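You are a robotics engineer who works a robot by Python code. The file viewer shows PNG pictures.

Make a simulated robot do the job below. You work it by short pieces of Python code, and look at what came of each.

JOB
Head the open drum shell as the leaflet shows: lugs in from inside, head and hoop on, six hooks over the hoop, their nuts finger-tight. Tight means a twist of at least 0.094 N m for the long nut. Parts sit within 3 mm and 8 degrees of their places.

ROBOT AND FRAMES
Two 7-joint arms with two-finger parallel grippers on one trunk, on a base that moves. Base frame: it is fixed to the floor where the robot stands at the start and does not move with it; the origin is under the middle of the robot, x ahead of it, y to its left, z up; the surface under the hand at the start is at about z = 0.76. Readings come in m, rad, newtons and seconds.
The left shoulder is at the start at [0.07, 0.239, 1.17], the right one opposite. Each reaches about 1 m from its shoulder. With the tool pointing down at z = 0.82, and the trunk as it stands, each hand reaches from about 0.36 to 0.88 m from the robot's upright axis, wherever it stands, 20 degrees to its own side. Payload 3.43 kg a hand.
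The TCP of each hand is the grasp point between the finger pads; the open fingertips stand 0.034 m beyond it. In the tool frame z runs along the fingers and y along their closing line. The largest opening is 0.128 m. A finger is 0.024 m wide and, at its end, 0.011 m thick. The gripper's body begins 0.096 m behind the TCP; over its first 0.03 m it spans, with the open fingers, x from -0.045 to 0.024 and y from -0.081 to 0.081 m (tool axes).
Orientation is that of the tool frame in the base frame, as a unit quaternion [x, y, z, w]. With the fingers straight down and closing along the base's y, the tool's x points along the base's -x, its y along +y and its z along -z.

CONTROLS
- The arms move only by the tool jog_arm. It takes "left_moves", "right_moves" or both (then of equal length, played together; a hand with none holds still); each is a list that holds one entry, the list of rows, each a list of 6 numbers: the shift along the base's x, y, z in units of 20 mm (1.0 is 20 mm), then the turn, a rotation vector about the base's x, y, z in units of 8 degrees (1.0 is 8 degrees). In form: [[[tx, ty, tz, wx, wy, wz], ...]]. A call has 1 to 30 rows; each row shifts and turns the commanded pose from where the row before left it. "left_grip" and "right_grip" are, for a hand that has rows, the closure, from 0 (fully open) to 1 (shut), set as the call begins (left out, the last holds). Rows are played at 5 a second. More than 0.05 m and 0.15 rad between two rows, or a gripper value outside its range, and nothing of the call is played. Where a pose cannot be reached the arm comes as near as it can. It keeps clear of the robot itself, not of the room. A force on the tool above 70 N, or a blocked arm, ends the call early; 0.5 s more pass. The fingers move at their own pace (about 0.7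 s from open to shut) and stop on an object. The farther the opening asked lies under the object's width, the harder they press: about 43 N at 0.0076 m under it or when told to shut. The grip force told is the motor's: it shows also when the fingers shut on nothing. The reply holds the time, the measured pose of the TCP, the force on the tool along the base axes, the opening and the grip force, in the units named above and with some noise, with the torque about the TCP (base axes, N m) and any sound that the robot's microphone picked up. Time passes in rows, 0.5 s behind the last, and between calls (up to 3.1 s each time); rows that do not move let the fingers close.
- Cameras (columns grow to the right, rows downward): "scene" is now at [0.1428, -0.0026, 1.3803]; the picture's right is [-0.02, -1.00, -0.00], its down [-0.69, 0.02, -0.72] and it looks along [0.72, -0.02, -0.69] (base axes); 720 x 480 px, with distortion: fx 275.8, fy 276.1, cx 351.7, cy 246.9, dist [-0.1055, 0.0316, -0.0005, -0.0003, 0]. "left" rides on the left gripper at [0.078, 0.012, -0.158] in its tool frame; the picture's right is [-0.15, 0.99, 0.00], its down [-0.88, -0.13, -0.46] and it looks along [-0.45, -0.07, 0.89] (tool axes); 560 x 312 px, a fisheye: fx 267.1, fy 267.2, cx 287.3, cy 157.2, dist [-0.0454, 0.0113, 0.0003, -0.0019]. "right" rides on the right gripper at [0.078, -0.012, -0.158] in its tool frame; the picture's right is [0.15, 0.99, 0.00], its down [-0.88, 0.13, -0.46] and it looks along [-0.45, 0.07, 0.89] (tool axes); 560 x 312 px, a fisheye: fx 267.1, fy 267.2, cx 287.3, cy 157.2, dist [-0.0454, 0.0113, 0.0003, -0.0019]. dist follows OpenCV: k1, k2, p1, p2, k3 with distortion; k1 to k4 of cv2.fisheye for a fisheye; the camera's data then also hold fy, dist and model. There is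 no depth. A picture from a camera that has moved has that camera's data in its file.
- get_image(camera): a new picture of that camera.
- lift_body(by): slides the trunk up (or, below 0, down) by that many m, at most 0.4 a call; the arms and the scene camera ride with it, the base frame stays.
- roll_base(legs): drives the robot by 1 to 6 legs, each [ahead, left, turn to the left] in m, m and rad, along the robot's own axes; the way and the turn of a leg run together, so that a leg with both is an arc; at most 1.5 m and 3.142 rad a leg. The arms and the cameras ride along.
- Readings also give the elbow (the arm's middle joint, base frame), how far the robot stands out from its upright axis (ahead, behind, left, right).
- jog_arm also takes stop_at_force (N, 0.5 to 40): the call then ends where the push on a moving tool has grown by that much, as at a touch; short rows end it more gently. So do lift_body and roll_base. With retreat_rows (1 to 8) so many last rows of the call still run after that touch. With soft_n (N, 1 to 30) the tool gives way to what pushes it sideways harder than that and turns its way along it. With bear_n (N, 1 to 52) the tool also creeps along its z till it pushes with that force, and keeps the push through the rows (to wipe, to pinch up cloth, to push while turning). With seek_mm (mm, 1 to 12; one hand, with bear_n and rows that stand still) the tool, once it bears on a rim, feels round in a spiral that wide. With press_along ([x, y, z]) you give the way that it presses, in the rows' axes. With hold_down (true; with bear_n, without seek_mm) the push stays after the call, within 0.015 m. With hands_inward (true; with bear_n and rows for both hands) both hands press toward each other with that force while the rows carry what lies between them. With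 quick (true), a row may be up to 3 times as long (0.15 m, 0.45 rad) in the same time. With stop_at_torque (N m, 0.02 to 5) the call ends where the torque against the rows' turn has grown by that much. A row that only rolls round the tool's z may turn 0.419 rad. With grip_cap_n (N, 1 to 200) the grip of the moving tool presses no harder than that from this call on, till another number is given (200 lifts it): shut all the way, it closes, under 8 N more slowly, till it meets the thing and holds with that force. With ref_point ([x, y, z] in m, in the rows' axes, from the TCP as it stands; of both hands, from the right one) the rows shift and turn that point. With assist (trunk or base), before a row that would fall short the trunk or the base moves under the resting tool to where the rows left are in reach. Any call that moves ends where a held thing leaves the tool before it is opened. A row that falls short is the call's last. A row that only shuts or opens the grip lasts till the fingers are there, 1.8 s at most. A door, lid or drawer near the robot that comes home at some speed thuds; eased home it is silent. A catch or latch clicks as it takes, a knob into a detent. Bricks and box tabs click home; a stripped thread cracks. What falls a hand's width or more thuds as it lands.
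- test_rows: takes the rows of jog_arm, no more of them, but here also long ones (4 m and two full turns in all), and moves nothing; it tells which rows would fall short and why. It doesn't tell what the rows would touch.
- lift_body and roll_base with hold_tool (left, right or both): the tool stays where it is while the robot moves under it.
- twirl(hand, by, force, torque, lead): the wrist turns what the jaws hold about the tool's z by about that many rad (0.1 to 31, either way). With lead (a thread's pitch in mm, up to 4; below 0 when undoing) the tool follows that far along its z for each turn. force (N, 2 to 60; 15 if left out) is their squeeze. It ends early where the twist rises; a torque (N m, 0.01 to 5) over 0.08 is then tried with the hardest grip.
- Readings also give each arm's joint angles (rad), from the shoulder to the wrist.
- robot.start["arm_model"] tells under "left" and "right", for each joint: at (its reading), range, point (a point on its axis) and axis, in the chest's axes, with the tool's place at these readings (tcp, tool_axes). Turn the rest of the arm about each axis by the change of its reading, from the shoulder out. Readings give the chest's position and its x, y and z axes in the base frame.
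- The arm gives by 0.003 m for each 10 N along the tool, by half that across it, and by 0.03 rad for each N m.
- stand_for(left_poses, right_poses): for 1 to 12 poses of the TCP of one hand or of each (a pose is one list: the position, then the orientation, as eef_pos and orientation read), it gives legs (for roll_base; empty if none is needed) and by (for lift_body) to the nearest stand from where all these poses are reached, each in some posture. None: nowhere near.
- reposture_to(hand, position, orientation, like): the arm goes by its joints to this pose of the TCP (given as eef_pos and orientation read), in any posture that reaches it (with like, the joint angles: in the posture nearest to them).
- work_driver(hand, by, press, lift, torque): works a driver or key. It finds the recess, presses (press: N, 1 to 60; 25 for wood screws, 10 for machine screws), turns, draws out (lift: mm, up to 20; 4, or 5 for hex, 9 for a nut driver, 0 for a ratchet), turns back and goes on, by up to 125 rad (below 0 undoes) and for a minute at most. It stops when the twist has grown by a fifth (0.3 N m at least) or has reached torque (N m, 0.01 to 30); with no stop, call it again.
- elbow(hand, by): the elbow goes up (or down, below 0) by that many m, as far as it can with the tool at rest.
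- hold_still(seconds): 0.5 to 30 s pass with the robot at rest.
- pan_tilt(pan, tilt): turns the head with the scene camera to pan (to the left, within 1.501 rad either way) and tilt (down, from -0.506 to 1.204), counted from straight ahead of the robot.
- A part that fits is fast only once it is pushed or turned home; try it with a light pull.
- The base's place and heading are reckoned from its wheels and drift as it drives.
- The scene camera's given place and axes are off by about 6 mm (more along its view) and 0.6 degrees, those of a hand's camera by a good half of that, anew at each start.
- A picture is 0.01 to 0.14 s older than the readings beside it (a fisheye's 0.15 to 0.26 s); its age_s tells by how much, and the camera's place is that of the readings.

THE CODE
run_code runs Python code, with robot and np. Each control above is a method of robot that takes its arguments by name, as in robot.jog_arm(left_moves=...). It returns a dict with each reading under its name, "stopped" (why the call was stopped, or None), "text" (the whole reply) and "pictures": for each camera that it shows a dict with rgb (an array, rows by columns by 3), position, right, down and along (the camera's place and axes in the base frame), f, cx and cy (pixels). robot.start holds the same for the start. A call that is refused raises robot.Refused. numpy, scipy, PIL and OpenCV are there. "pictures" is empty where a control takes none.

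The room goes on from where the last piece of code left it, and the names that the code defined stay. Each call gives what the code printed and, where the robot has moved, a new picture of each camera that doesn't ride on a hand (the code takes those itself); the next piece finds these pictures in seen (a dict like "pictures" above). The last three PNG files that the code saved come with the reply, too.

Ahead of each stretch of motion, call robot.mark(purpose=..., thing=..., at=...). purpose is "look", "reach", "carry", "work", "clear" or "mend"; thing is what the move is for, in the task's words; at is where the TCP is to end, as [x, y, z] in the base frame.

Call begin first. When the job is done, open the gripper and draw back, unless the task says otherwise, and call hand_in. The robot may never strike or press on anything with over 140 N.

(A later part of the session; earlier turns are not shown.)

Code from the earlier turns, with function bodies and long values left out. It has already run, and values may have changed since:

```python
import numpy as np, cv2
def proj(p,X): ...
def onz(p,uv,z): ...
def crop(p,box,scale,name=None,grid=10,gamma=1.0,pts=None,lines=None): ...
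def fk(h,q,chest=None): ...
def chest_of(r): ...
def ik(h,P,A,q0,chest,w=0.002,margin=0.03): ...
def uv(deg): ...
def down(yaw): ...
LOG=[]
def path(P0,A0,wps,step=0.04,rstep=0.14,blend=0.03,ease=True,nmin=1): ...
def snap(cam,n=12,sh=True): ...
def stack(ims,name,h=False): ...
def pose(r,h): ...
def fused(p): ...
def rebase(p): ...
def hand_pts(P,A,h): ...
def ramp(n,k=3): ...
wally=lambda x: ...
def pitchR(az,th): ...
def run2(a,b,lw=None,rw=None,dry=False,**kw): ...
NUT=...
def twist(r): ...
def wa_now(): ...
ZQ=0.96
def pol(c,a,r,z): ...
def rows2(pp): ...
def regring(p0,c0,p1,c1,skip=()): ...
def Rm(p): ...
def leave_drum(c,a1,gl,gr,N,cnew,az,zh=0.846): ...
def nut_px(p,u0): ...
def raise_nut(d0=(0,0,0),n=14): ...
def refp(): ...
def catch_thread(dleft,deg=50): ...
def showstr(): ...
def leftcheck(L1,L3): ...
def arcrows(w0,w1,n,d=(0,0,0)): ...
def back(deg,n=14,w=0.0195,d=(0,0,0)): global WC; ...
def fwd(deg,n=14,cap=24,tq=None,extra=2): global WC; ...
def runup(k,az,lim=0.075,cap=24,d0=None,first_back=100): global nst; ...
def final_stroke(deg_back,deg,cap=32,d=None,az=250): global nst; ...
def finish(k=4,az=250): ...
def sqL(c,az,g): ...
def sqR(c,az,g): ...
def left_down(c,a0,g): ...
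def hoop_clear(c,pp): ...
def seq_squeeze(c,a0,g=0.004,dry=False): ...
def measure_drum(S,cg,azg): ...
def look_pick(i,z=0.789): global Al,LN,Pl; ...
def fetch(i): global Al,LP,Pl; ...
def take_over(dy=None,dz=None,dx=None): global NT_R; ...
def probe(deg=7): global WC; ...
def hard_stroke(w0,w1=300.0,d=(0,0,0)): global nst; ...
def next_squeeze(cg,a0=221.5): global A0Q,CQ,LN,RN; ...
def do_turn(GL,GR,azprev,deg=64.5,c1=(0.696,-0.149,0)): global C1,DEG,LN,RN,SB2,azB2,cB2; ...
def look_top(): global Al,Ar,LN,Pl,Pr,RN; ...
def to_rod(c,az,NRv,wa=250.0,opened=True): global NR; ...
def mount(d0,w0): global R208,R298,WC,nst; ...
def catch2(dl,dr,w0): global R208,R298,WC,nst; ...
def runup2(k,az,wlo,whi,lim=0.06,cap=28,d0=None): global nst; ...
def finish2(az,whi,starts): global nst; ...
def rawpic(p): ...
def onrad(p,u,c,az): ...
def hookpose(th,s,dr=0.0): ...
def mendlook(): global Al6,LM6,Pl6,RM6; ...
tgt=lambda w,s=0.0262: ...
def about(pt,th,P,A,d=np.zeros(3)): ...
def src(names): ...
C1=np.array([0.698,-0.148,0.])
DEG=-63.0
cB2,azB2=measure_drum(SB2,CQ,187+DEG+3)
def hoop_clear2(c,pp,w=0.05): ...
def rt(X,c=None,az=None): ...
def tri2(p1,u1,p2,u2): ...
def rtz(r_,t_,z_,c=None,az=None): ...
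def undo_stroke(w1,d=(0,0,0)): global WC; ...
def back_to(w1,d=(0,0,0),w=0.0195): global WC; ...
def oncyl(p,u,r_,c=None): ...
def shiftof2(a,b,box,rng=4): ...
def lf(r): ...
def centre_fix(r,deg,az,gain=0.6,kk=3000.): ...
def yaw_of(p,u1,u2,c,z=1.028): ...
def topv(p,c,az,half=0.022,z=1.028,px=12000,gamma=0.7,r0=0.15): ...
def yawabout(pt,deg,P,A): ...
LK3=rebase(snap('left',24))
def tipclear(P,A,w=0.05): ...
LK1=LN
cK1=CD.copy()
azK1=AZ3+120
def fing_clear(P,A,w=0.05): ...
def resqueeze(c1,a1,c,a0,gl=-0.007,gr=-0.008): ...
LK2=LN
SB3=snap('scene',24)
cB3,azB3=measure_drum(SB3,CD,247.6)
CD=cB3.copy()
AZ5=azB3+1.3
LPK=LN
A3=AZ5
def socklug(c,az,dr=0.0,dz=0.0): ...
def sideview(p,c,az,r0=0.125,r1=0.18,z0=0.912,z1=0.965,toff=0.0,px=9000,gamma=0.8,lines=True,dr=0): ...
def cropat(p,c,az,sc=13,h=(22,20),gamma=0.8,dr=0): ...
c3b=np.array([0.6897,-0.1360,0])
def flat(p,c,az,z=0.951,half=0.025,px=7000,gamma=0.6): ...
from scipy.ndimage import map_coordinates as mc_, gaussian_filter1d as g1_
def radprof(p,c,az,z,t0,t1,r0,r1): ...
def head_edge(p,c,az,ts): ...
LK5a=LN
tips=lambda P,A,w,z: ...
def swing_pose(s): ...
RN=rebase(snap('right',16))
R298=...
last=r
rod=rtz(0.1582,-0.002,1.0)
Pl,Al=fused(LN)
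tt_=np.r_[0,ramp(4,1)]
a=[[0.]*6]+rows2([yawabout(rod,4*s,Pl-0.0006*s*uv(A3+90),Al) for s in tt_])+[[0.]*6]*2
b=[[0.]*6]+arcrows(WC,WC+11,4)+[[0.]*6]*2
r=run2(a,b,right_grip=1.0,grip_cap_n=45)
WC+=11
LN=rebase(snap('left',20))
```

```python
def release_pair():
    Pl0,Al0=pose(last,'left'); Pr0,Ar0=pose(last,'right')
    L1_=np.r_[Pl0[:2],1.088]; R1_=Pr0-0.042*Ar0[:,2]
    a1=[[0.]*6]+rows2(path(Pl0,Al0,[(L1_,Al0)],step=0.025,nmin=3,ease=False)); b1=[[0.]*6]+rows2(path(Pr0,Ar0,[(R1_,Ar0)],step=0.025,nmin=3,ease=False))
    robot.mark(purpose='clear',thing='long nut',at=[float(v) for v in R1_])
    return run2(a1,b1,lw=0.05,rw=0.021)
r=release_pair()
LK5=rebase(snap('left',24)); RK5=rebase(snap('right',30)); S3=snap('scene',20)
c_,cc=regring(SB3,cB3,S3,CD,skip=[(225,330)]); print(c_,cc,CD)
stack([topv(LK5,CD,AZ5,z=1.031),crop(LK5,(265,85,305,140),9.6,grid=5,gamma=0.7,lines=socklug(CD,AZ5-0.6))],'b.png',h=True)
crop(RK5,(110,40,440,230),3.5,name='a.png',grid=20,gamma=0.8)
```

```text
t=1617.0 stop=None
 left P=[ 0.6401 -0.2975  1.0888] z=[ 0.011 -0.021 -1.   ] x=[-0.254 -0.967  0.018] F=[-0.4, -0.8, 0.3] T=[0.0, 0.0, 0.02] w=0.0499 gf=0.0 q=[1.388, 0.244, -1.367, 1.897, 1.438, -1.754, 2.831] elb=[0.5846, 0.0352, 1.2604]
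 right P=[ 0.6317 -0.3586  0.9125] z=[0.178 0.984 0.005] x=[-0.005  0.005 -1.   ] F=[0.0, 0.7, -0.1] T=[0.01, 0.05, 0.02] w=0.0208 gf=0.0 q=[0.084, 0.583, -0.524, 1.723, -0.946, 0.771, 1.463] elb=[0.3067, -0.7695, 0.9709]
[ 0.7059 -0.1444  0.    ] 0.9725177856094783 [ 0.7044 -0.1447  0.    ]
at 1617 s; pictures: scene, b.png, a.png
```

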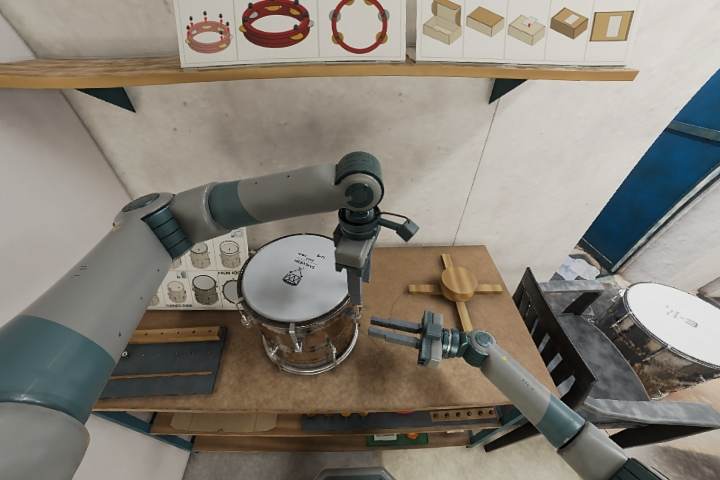

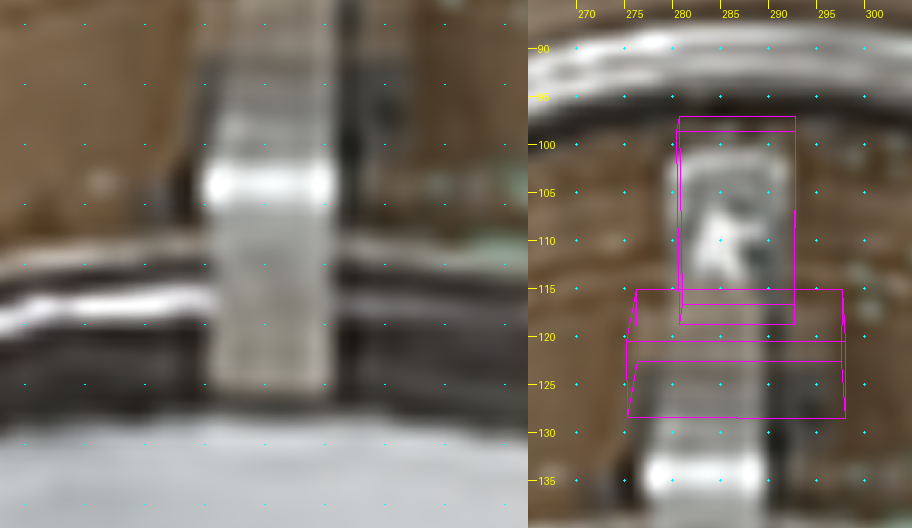

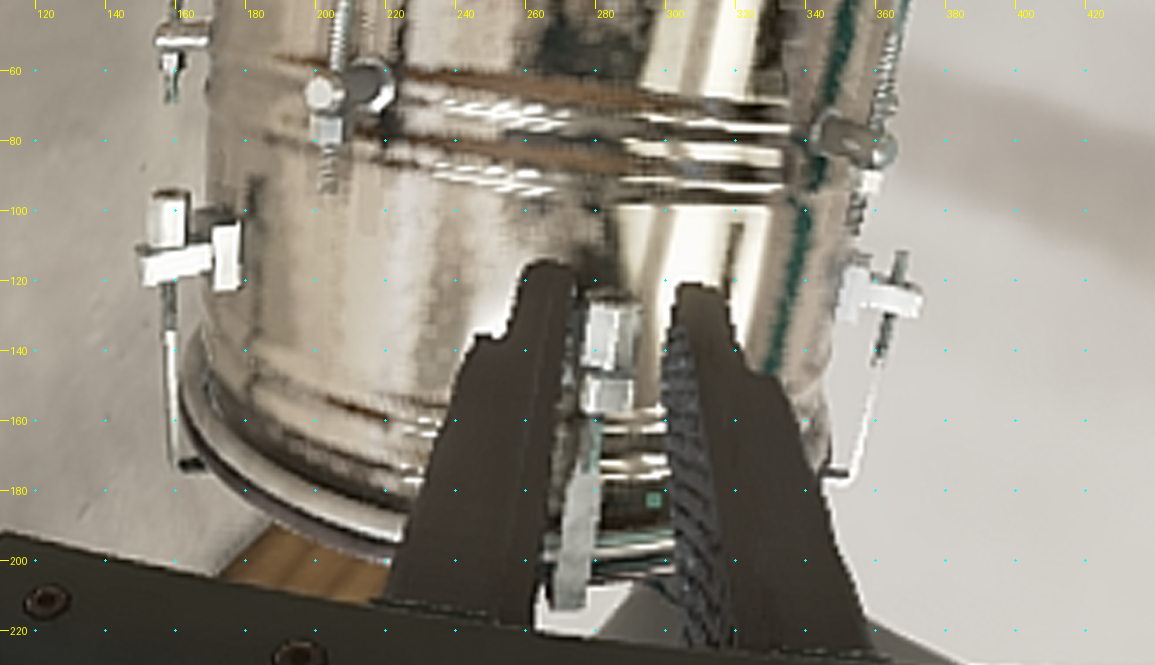

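```python
def to_shell(c,a0):
    Pl0,Al0=pose(last,'left'); Pr0,Ar0=pose(last,'right')
    PR,AR_=sqR(c,a0,0.004); up,AU,dn=left_down(c,a0,0.004)
    a=rows2(path(Pl0,Al0,[(up,AU)]))+rows2(dn)
    pb=path(Pr0,Ar0,[(pol(c,a0+26,0.232,0.938),pitchR(a0+28+180,0)),(pol(c,a0,0.213,ZQ),AR_),(PR,AR_)],blend=0.02,nmin=len(a))
    print('clear',np.round(min(fing_clear(P,A) for P,A in pb[2:]),3))
    assert min(fing_clear(P,A) for P,A in pb[2:])>0.008
    robot.mark(purpose='reach',thing='drum shell',at=[float(v) for v in PR])
    r=run2(a+[[0.]*6],rows2(pb)+[[0.]*6],lw=0.05,rw=0.05)
    eL=pose(r,'left')[0]-sqL(c,a0-180,0.004)[0]; eR=pose(r,'right')[0]-sqR(c,a0,0.004)[0]; print(eL,eR)
    return 0.004+eL@uv(a0-180),0.004+eR@uv(a0)
CD5=CD.copy(); CD=np.array([0.7056,-0.1440,0.]); AZ=AZ5; CQ=CD.copy(); A0Q=221.5
GL,GR=to_shell(CQ,A0Q); print(GL,GR)
LK3b=rebase(snap('left',24)); RK5b=rebase(snap('right',30)); S3=snap('scene',16)
print(measure_drum(S3,CD,246.2))
stack([crop(LK3b,(120,40,440,200),3,grid=50,gamma=0.8),crop(RK5b,(120,40,440,220),3,grid=50,gamma=0.8)],'a.png')
stack([topv(LK3b,CD,AZ+120),topv(LK3b,CD,AZ+180)],'b.png',h=True)
```

```text
clear 0.019
t=1621.1 stop=None
 left P=[ 0.826  -0.0369  0.9835] z=[-0.32  -0.279 -0.905] x=[-0.68  -0.597  0.425] F=[-0.2, 0.6, 1.2] T=[0.0, 0.02, -0.02] w=0.0499 gf=0.1 q=[1.297, 0.346, -1.264, 0.716, 1.604, -1.758, 0.981] elb=[0.5606, 0.0763, 1.2312]
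 right P=[ 0.5795 -0.256   0.9625] z=[0.751 0.66  0.003] x=[ 0.004  0.    -1.   ] F=[1.2, 1.2, 0.1] T=[0.02, 0.05, 0.02] w=0.0497 gf=0.1 q=[0.103, 0.513, -1.11, 2.133, -1.063, -0.583, 1.335] elb=[0.2987, -0.7299, 0.9482]
[-0.0001  0.0005 -0.0023] [0.0009 0.0004 0.0025]
0.0042464482645693784 0.0030230188994504643
drum [ 0.7052 -0.1446  0.    ] 0.978 logo [ 0.7065 -0.1461  0.    ] az 246.6 0.939
(array([ 0.7052, -0.1446,  0.    ]), np.float64(246.56841920592882))
at 1621 s; pictures: scene, a.png, b.png
```

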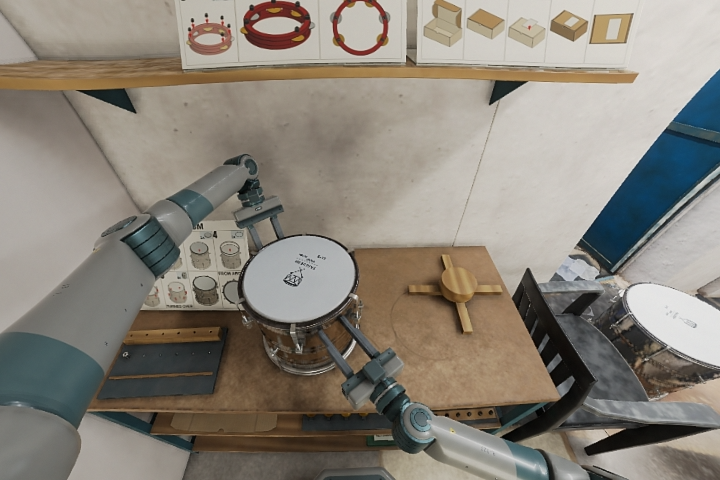

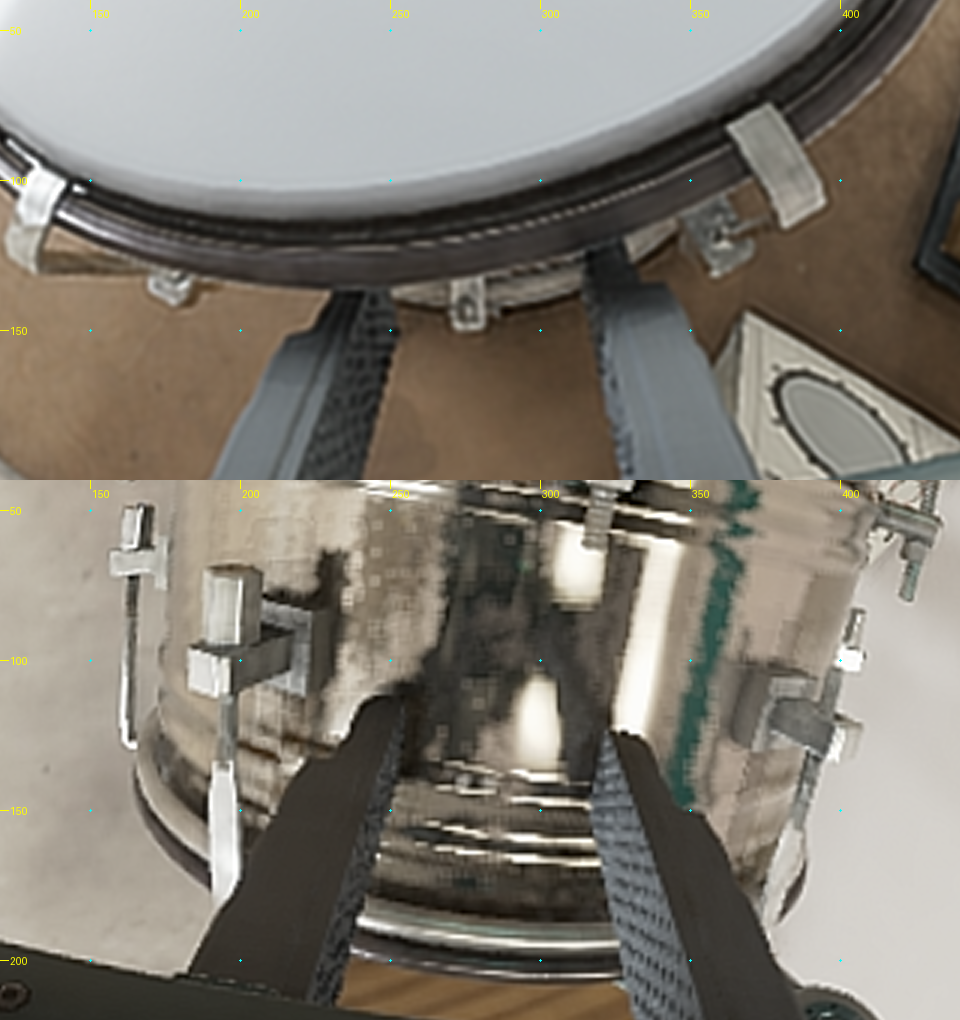

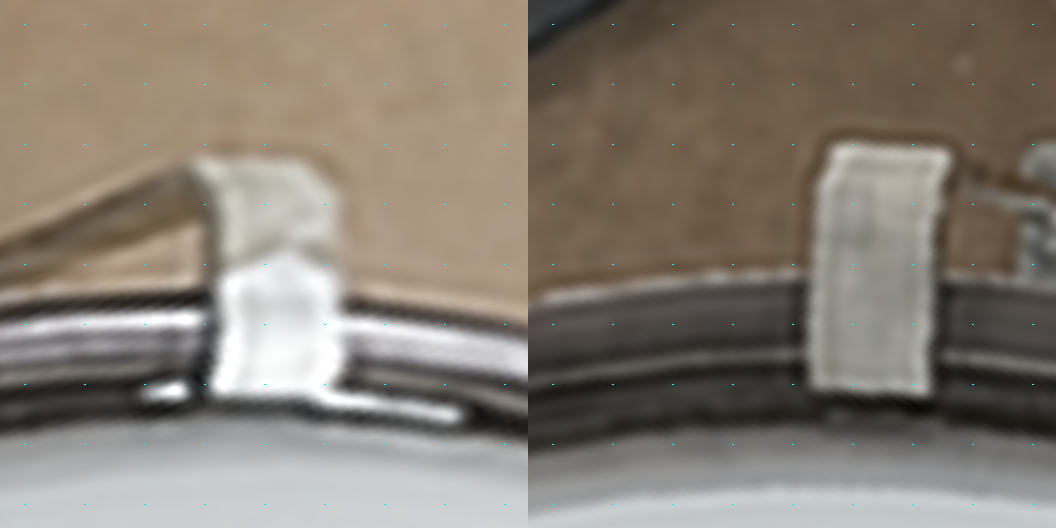

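```python
cK2=np.array([0.7018,-0.145,0]); azK2=193.6+180; cK3=np.array([0.7052,-0.1446,0]); azK3=247.6+120
def hoopfit(p,c,a0,a1,z=1.022):
    """outer edge of the hoop along an arc, as radius about c"""
    out=[]
    for a in np.arange(a0,a1+.1,4.):
        rr=np.arange(0.143,0.156,0.0001); acc=0
        for da in(-1,0,1):
            U=proj(p,np.array([pol(c,a+da,r_,z) for r_ in rr])); acc=acc+mc_(np.mean(p['rgb0'],2),[U[:,1],U[:,0]],order=3)
        g=np.gradient(g1_(acc,4)); out.append(round(rr[g.argmax()],4))
    return out
V=[('1',LK1,cK1,azK1),('2',LK2,cK2,azK2),('3',LK3b,cK3,azK3),('6',LK1,cK1,azK1+60),('1',LK2,cK2,azK2+60),('2',LK3b,cK3,azK3+60)]
for k,p,c,az in V: print(k,round(az%360,1),hoopfit(p,c,az-12,az-6,),hoopfit(p,c,az+6,az+12))
stack([topv(p,c,az,half=0.02,z=0.946,px=6500,gamma=0.8,r0=0.155) for k,p,c,az in V],'a.png',h=True)
stack([cropat(RK5b,cK3,247.3,sc=9,h=(30,26)),cropat(RK5b,cK3,307.3,sc=14,h=(18,17)),cropat(RK5b,cK3,187.3,sc=9,h=(30,26))],'b.png',h=True)
```

```text
1 17.4 [np.float64(0.1463), np.float64(0.146)] [np.float64(0.1449), np.float64(0.1446)]
2 13.6 [np.float64(0.1456), np.float64(0.1455)] [np.float64(0.1507), np.float64(0.1508)]
3 7.6 [np.float64(0.1441), np.float64(0.1442)] [np.float64(0.1494), np.float64(0.1495)]
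6 77.4 [np.float64(0.1481), np.float64(0.1476)] [np.float64(0.1461), np.float64(0.1458)]
1 73.6 [np.float64(0.1499), np.float64(0.1497)] [np.float64(0.1489), np.float64(0.1486)]
2 67.6 [np.float64(0.15), np.float64(0.1496)] [np.float64(0.1489), np.float64(0.1487)]
at 1621 s; pictures: a.png, b.png
```

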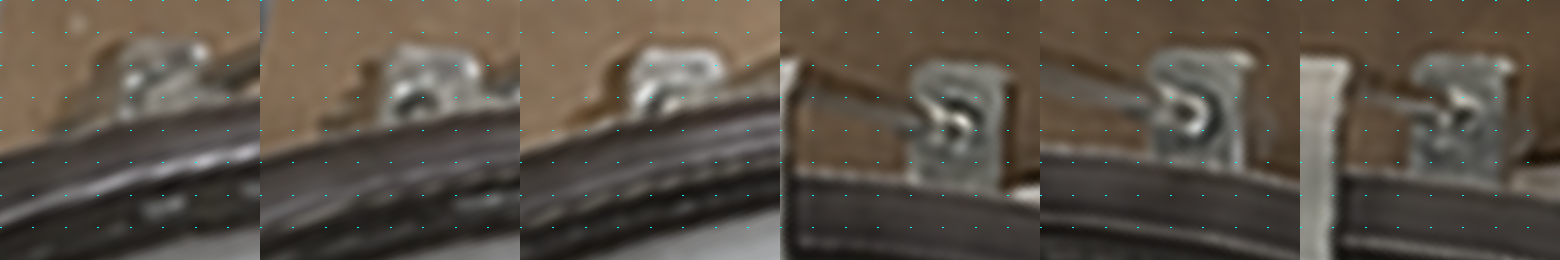

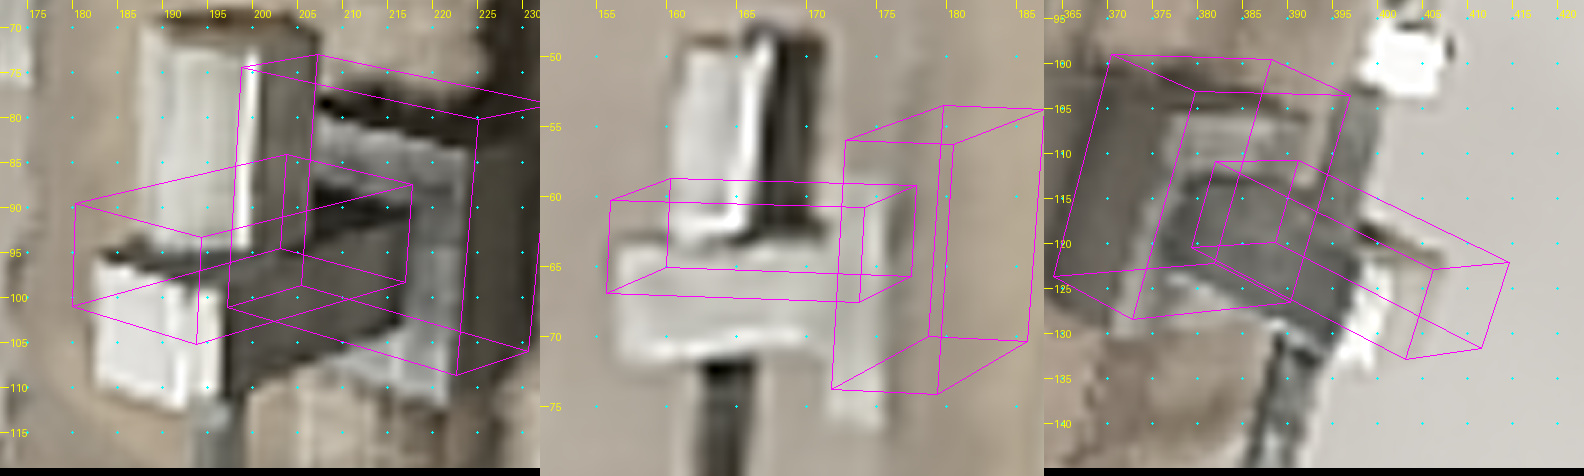

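```python
ims=[topv(LK3,c3b,256.6,half=0.026,z=0.951,px=9500,gamma=0.55),topv(LK5,cK3,247.0,half=0.026,z=0.951,px=9500,gamma=0.55),topv(LK5a,CD5,247.0,half=0.026,z=0.951,px=9500,gamma=0.55)]
stack(ims,'a.png',h=True)
def strip(p,c,az,z,t0,t1,r0,r1):
    rr=np.arange(r0,r1,0.0002); acc=0
    for t in np.linspace(t0,t1,7):
        U=proj(p,np.array([np.r_[c[:2],z]+r_*uv(az)+t*uv(az+90) for r_ in rr])); acc=acc+np.array([mc_(p['rgb0'][...,k],[U[:,1],U[:,0]],order=3) for k in range(3)]).T/7
    return rr,acc
for k,p,c,az in (('lug3',LK3,c3b,256.6),('lug5',LK5,cK3,247.0),('lug5 loose',LK5a,CD5,247.0)):
    rr,a_=strip(p,c,az,0.947,-0.005,0.003,0.160,0.175); g=np.gradient(g1_(a_.mean(1),2)); tip=rr[g.argmin()]
    rr,a_=strip(p,c,az,0.951,-0.0125,-0.009,0.124,0.155); ch_=g1_(a_[:,0]-a_[:,2],2)
    print(k,'tip %.4f'%tip,'socket colour',np.round(ch_[::5]).astype(int))
print(np.round(rr[::5]*1000).astype(int))
```

```text
lug3 tip 0.1658 socket colour [28 26 22 19 17 15 15 14 14 14 13 14 14 15 18 21 24 27 29 31 33 34 35 37 37 38 38 38 38 37 36]
lug5 tip 0.1672 socket colour [20 21 22 21 19 17 15 12 11 10 10 10 10 10 11 13 16 20 23 26 27 28 29 31 32 33 34 35 35 35 34]
lug5 loose tip 0.1694 socket colour [12 11 11 12 12 12 12 11 10  9  8  8  8  9  9 10  9  9  8  8  8  9 10 12 13 15 15 16 17 20 25]
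[124 125 126 127 128 129 130 131 132 133 134 135 136 137 138 139 140 141 142 143 144 145 146 147 148 149 150 151 152 153 154]
at 1621 s; pictures: a.png
```

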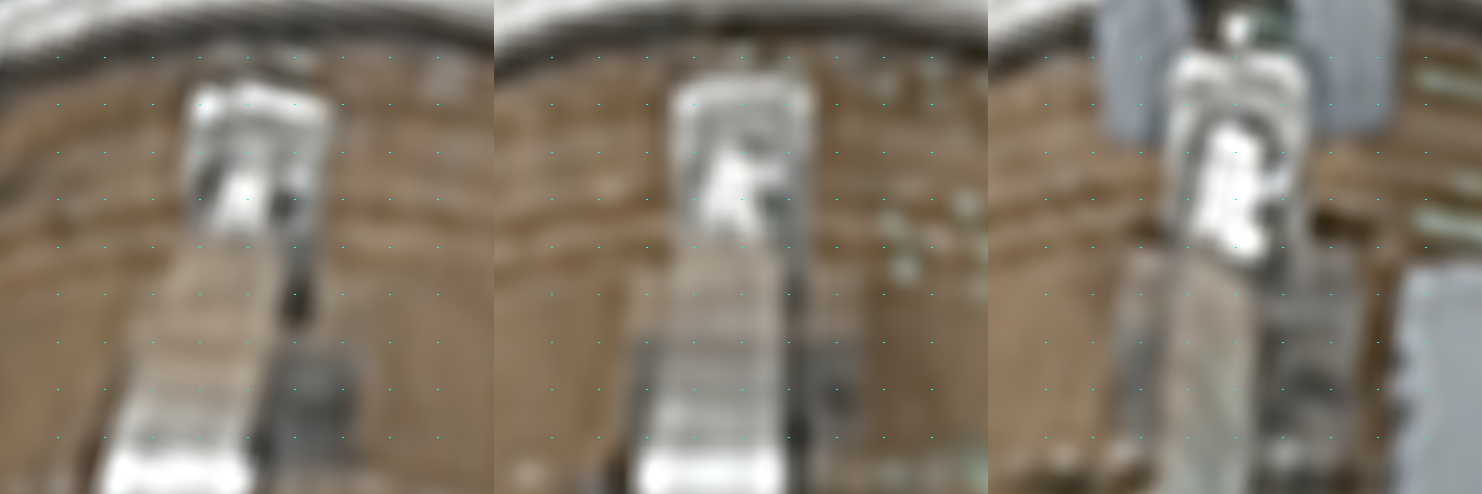

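```python
r=do_turn(GL,GR,246.6,deg=68.0,c1=(0.694,-0.149,0))
LK3c=LN; RK5c=RN
stack([topv(LN,cB2,azB2+1.3+120),topv(LN,cB2,azB2+1.3+180)],'c.png',h=True)
```

```text
t=1625.8 stop=None
 left P=[0.6451 0.0019 0.9844] z=[ 0.147 -0.379 -0.914] x=[ 0.318 -0.857  0.406] F=[-0.2, 18.1, -0.4] T=[0.45, 0.04, 0.47] w=0.0508 gf=3.7 q=[0.974, 1.065, -1.166, 1.991, 1.443, -1.187, 2.66] elb=[0.3437, 0.3, 1.2145]
 right P=[ 0.7491 -0.3061  0.9602] z=[-0.319  0.948  0.001] x=[-0.003  0.001 -1.   ] F=[2.2, -18.3, 0.2] T=[0.04, -0.03, -0.32] w=0.0498 gf=0.1 q=[0.719, 0.394, -0.836, 1.023, -0.775, 1.396, 1.396] elb=[0.5224, -0.6675, 1.0432]
mid [ 0.6971 -0.1521  0.9723] half 0.1630 squeeze L 17.1 R 18.0 sum [ 2.  -0.2 -0.2] {'left_mean force': [-0.92, 17.76, -0.21], 'right_mean force': [2.43, -19.27, 0.04]}
drum [ 0.6976 -0.1451  0.    ] 0.981 logo [ 0.6988 -0.1454  0.    ] az 309.2 0.95
at 1626 s; pictures: scene, a.png, b.png, c.png
```

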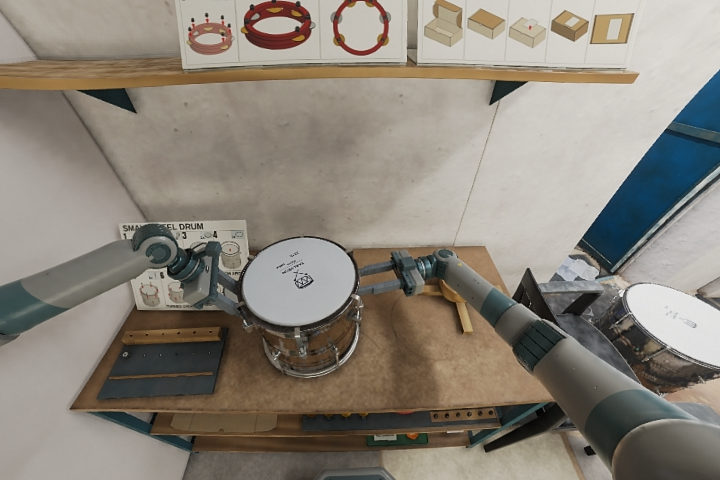

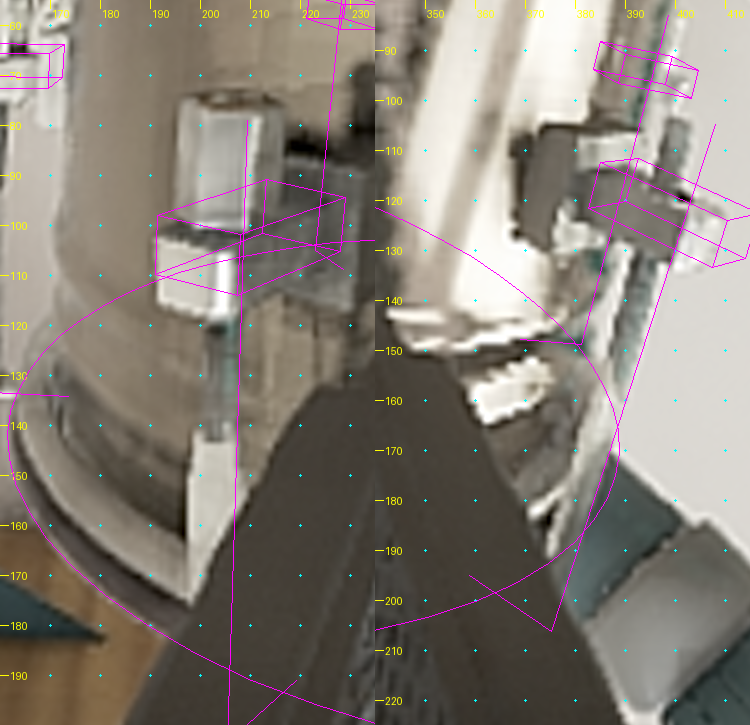

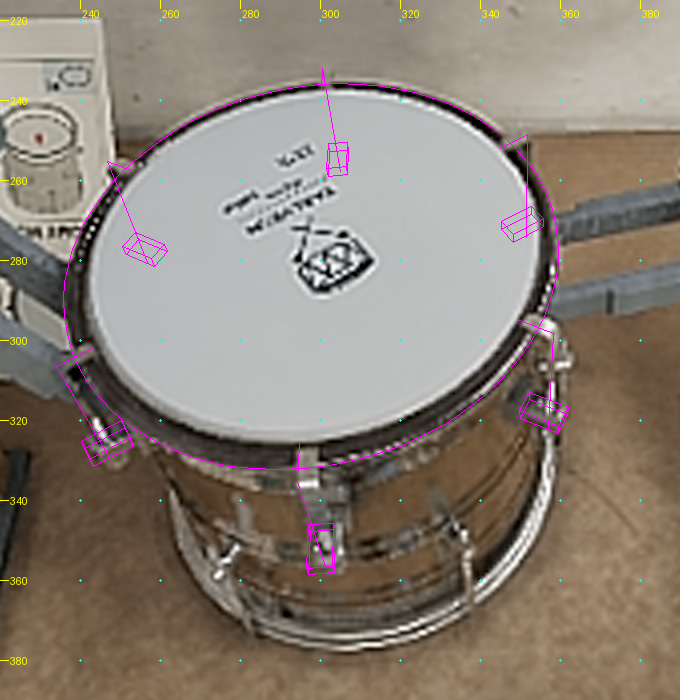

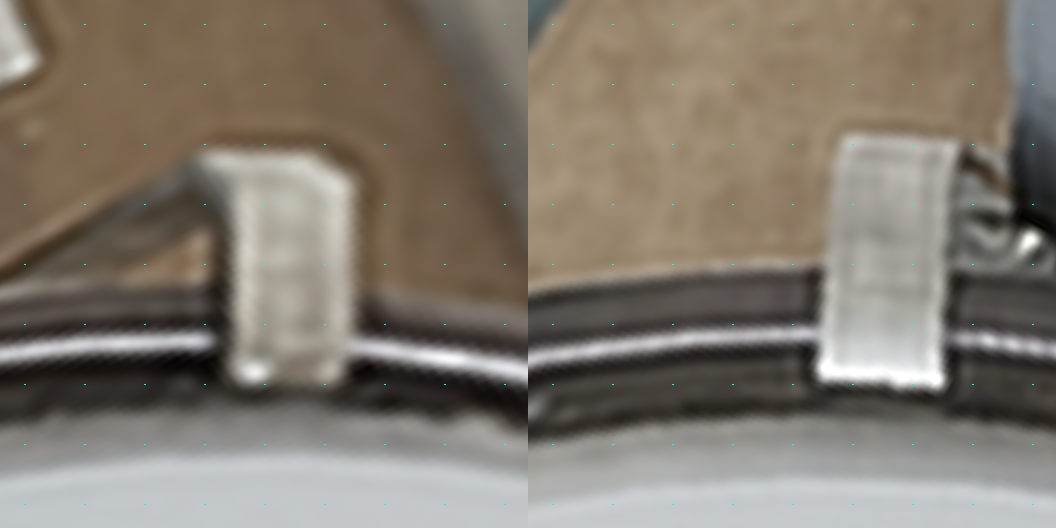

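```python
def armwall(q,ch):
    P_,A_,pts,ax=fk('left',q,ch); pts=np.array(pts); ax=np.array(ax)
    gap=lambda X:wally(X[0])-X[1]
    return [round(gap(pts[i]),3) for i in (3,4,5)],np.round(ax[3],2),np.round(ax[5],2),round(min(gap(X) for X in hand_pts(P_,A_,'left')),3)
rows_=[]
for r_ in LOG:
    if 'left_joint angles' in r_:
        g=armwall(np.array(r_['left_joint angles']),chest_of(r_)); rows_.append((min(g[0]),r_['clock'],g,np.round(pose(r_,'left')[0],3)))
for x in sorted(rows_,key=lambda x:x[0])[:6]: print(x)
ch=chest_of(last); q=np.array([r_['left_joint angles'] for r_ in LOG if r_['clock']>1390 and pose(r_,'left')[0][2]<0.86][-1])
for i in (4,5):
    for yw in (99,):
        qq=ik('left',np.r_[NUT[i][:2],0.814],down(yw),q,ch)[0]; print(i,yw,armwall(qq,ch))
N6=np.array(onz(LPK,np.array([291.7,172.8]),0.789)).ravel(); print('nut 6',N6,NUT[5])
crop(LPK,(0,0,560,312),2,name='a.png',grid=50,gamma=0.8,lines=[[np.array([x,wally(x),0.76]) for x in np.linspace(0.35,0.9,12)]])
```

```text
(np.float64(0.064), 40.8, ([np.float64(0.064), np.float64(0.073), np.float64(0.157)], array([-0.44, -0.04, -0.9 ]), array([-0.32, -0.95, -0.  ]), np.float64(0.106)), array([0.486, 0.314, 0.845]))
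(np.float64(0.067), 41.9, ([np.float64(0.067), np.float64(0.075), np.float64(0.157)], array([-0.53, -0.05, -0.85]), array([-0.33, -0.94, -0.  ]), np.float64(0.106)), array([0.483, 0.314, 0.811]))
(np.float64(0.067), 42.4, ([np.float64(0.067), np.float64(0.075), np.float64(0.158)], array([-0.53, -0.05, -0.85]), array([-0.33, -0.94, -0.01]), np.float64(0.107)), array([0.483, 0.314, 0.811]))
(np.float64(0.069), 64.0, ([np.float64(0.069), np.float64(0.106), np.float64(0.24)], array([-0.46, -0.06, -0.89]), array([-0.56, -0.83, -0.  ]), np.float64(0.135)), array([0.481, 0.233, 0.843]))
(np.float64(0.072), 64.9, ([np.float64(0.072), np.float64(0.107), np.float64(0.24)], array([-0.53, -0.06, -0.84]), array([-0.57, -0.82, -0.  ]), np.float64(0.135)), array([0.48 , 0.231, 0.807]))
(np.float64(0.072), 65.4, ([np.float64(0.072), np.float64(0.108), np.float64(0.24)], array([-0.53, -0.06, -0.84]), array([-0.57, -0.82, -0.  ]), np.float64(0.136)), array([0.48 , 0.231, 0.807]))
4 99 ([np.float64(0.125), np.float64(0.108), np.float64(0.139)], array([-0.5 , -0.12, -0.86]), array([-0.07, -1.  ,  0.  ]), np.float64(0.088))
5 99 ([np.float64(0.125), np.float64(0.091), np.float64(0.088)], array([-0.5 , -0.12, -0.86]), array([ 0.11, -0.99,  0.  ]), np.float64(0.037))
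nut 6 [0.5531 0.3888 0.789 ] [0.5545 0.3903 0.791 ]
at 1626 s; pictures: a.png
```

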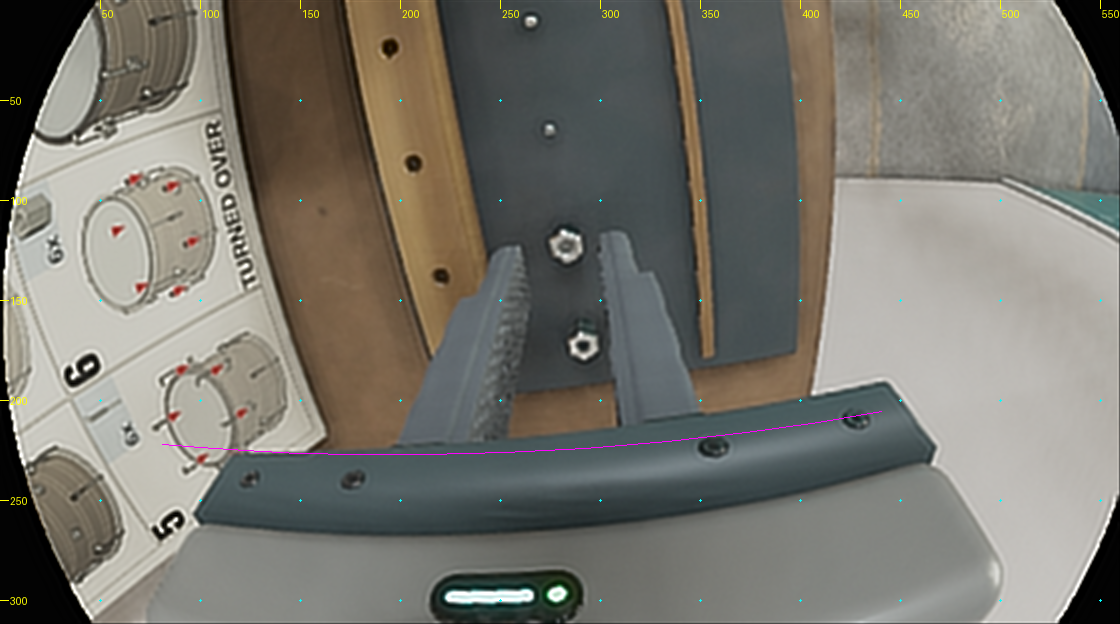

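```python
for u in ((420,88.5),(460,88.5),(500,88.5)):
    X=np.array(onz(LPK,np.array(u,float),0.0)).ravel(); print(u,np.round(X,3),'wally %.3f'%wally(X[0]))
SN=snap('scene',12)
for u in ((72,408),(105,355),(135,308)):
    X=np.array(onz(SN,np.array(u,float),0.76)).ravel(); print(u,np.round(X,3),'wally %.3f'%wally(X[0]))
P_,A_,pts,ax=fk('left',np.array(last['left_joint angles']),chest_of(last)); w6=np.array(pts[5]); a6=np.array(ax[5])
crop(SN,(110,200,230,300),9,name='a.png',grid=10,gamma=0.8,lines=[[w6-0.08*a6,w6+0.08*a6]],pts=[w6+s*a6 for s in(-0.08,-0.06,-0.04,0,0.04,0.06,0.08)]); print(a6,w6)
```

```text
(420, 88.5) [-0.001  0.443  0.   ] wally 0.428
(460, 88.5) [-0.222  0.418  0.   ] wally 0.408
(500, 88.5) [-0.504  0.38   0.   ] wally 0.383
(72, 408) [0.408 0.456 0.76 ] wally 0.465
(105, 355) [0.553 0.473 0.76 ] wally 0.478
(135, 308) [0.723 0.484 0.76 ] wally 0.493
[-0.6836 -0.7081  0.1765] [0.6046 0.0898 1.2016]
at 1626 s; pictures: a.png
```

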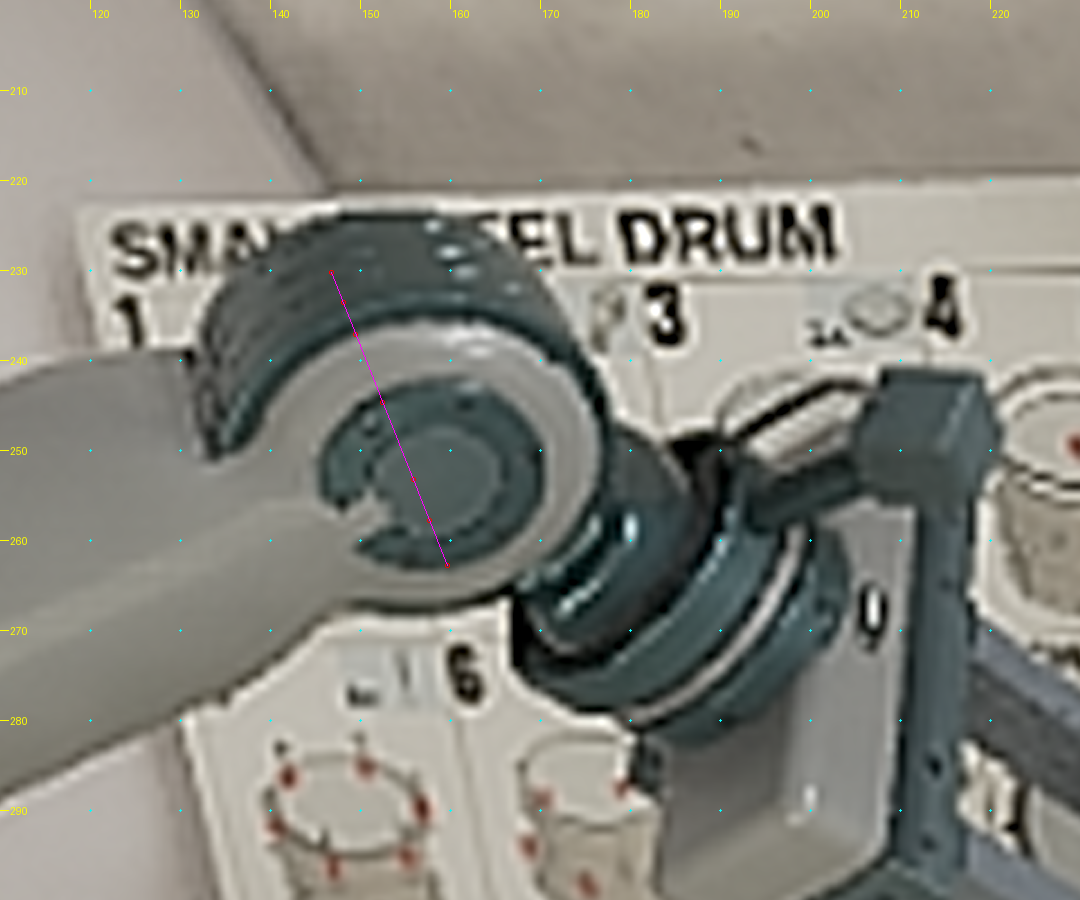

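```python
NUT[5]=np.array([0.5535,0.3893,0.791]); CD=cB2.copy(); WA=251.0
r=leave_drum(C1,A0Q+DEG,-0.007,-0.008,NUT[5]+[.0005,0,0],CD,WA)
look_pick(5)
SB3=snap('scene',24); cB3,azB3=measure_drum(SB3,CD,309.2)
RK6=rebase(snap('right',24)); crop(RK6,(130,60,440,230),3.5,name='a.png',grid=20,gamma=0.8)
```

```text
t=1630.0 stop=None
 left P=[0.5549 0.3899 0.8463] z=[-0.001 -0.002 -1.   ] x=[ 0.158 -0.987  0.001] F=[0.5, 0.1, 0.3] T=[0.01, 0.0, 0.0] w=0.0297 gf=0.0 q=[0.801, 1.276, -1.246, 1.311, 1.468, -1.112, 1.651] elb=[0.2531, 0.3301, 1.2375]
 right P=[ 0.6189 -0.3739  0.912 ] z=[0.324 0.946 0.005] x=[ 0.002  0.005 -1.   ] F=[0.0, 0.4, -0.2] T=[0.01, 0.03, 0.01] w=0.0296 gf=0.0 q=[0.012, 0.668, -0.595, 1.81, -0.766, 0.538, 1.279] elb=[0.2822, -0.8063, 0.9884]
left [0.5544 0.3898 0.8463]
[281.6551 121.6989] [0.5544 0.388  0.789 ]
drum [ 0.6955 -0.1459  0.    ] 0.98 logo [ 0.6965 -0.1463  0.    ] az 309.1 0.945
at 1630 s; pictures: scene, b.png, a.png
```

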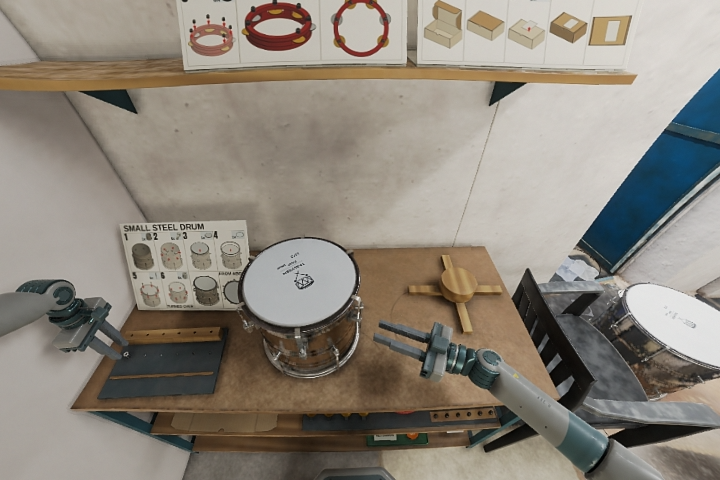

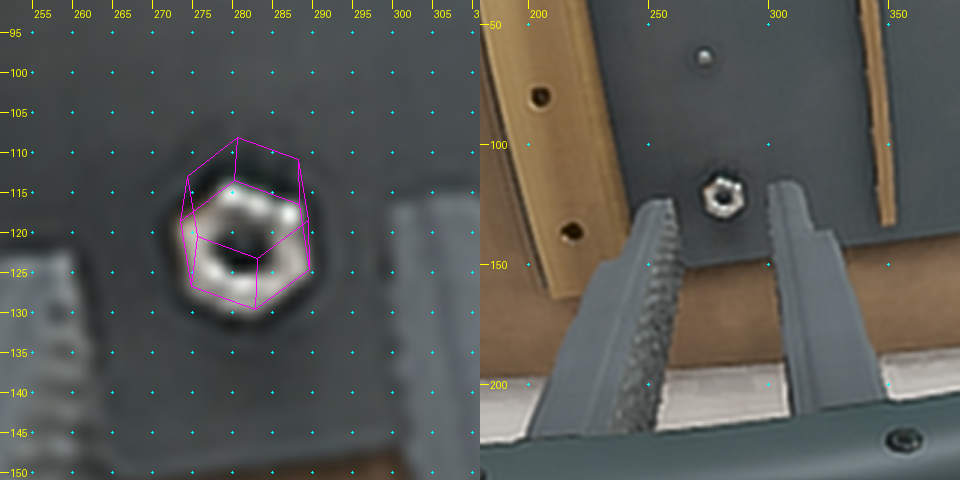

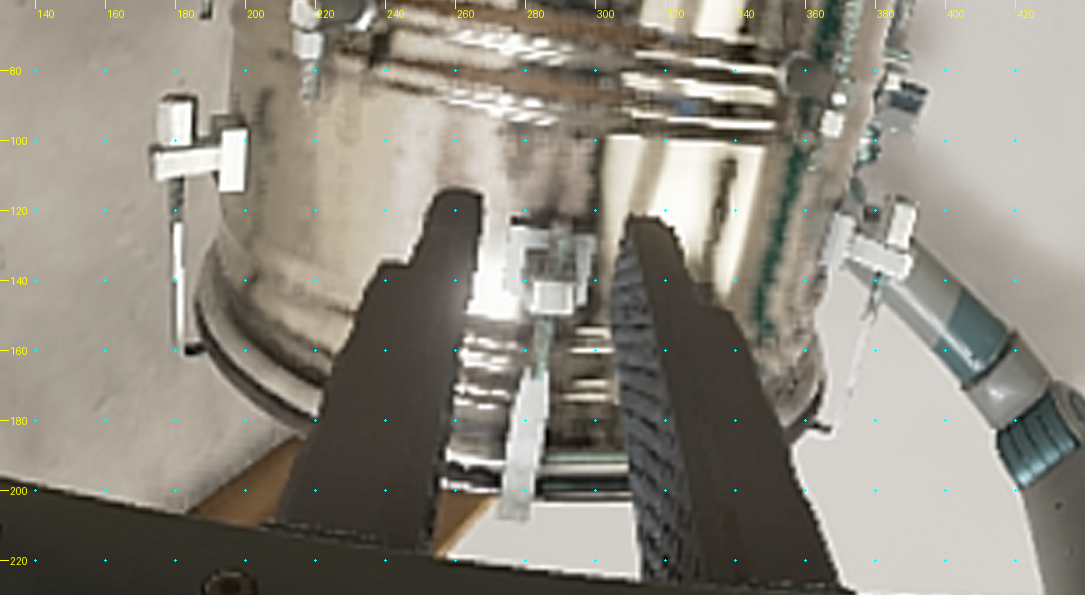

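```python
CD=cB3.copy(); AZD=azB3-60; AZ6=AZD+1.3; AZ=AZ6; AZ3=AZ6; A3=AZ6; eo=uv(A3)
r=fetch(5)
```

```text
px [281.6551 121.6989] nut [0.5544 0.388  0.789 ]
move [-0.0001 -0.0018 -0.0323]
t=1631.3 stop=None
 left P=[0.5543 0.3877 0.8141] z=[-0.001 -0.002 -1.   ] x=[ 0.158 -0.987  0.001] F=[-0.3, 0.3, -0.6] T=[0.01, -0.02, -0.02] w=0.0297 gf=0.1 q=[0.763, 1.229, -1.251, 1.25, 1.464, -1.063, 1.634] elb=[0.2628, 0.3263, 1.2155]
t=1632.7 stop=None
 left P=[0.5529 0.3861 0.8145] z=[-0.004 -0.002 -1.   ] x=[ 0.158 -0.987  0.001] F=[-0.3, -0.2, -0.6] T=[0.03, -0.03, 0.0] w=0.0124 gf=23.3 q=[0.763, 1.229, -1.25, 1.25, 1.466, -1.068, 1.632] elb=[0.2628, 0.3263, 1.2155]
[0.553  0.3864 0.8145]
nut top in left tool [-0.0014 -0.0017  0.0255]
t=1641.6 stop=None
 left P=[ 0.6268 -0.3494  0.9602] z=[ 0.002 -0.003 -1.   ] x=[-0.325 -0.946  0.002] F=[-0.5, -0.3, 1.5] T=[-0.03, 0.04, -0.04] w=0.0124 gf=23.5 q=[1.225, 0.133, -1.536, 1.775, 1.227, -1.623, 2.765] elb=[0.5757, -0.0124, 1.1895]
target [ 0.6269 -0.3507  0.9604]
nut top in right tool [-0.0227 -0.0003  0.0286] finger gap 0.002193711406247023
at 1642 s; pictures: scene, a.png, b.png
```

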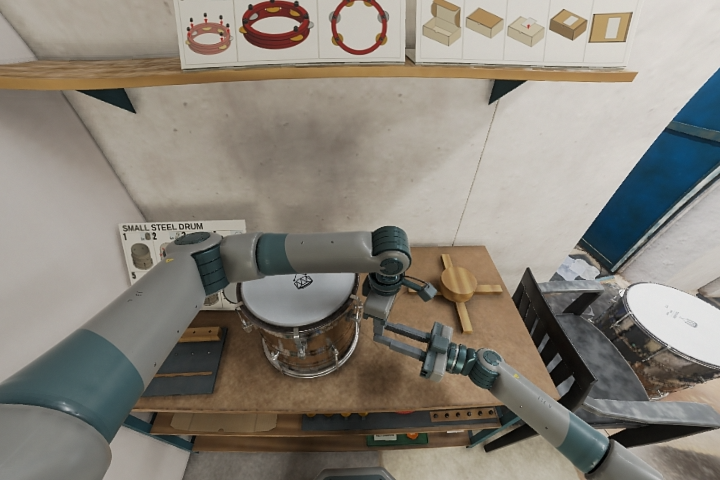

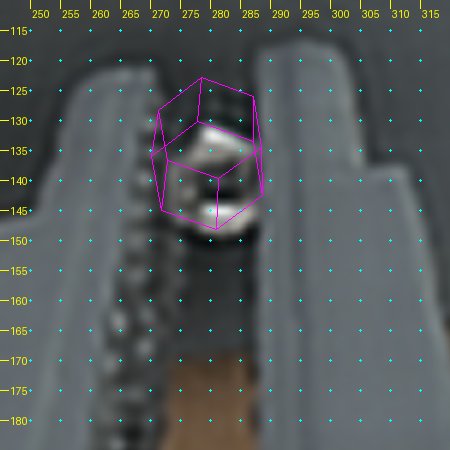

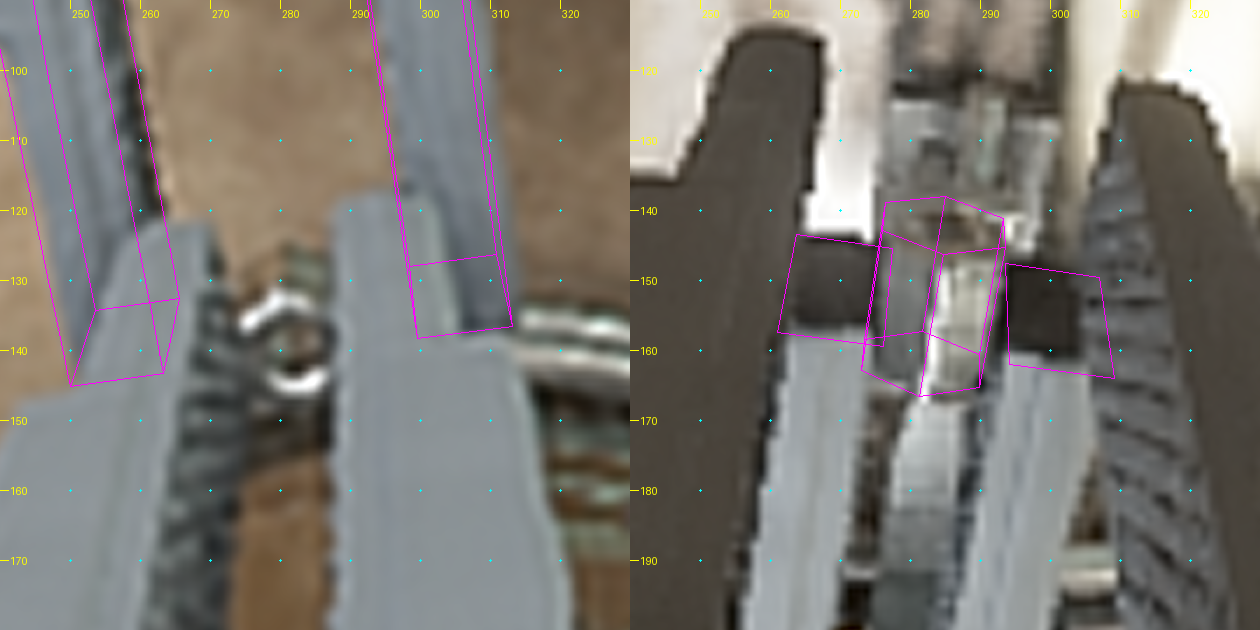

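```python
r=take_over(dy=0.0003,dx=0,dz=0.0025)
print(r['right_gripper_width'])
```

```text
shift [0.0005 0.0025 0.    ]
t=1643.2 wa 251.1 nut [ 0.6272 -0.3488  0.9342] w 0.0295 gf 0 twist -0.012 F [0.2, -1.6, -3.1] leftF [0.5, 1.6, 2.1] leftTz -0.04 q6 0.53  
t=1644.6 wa 250.8 nut [ 0.6271 -0.3477  0.9342] w 0.0124 gf 24 twist -0.016 F [0.33, -0.66, -0.94] leftF [-0.47, 0.84, 2.06] leftTz 0.02 q6 0.52  
nut top in right tool [-0.0218 -0.0015  0.0254] finger gap 0.0012930419025584117
0.0124
at 1645 s; pictures: scene, b.png
```

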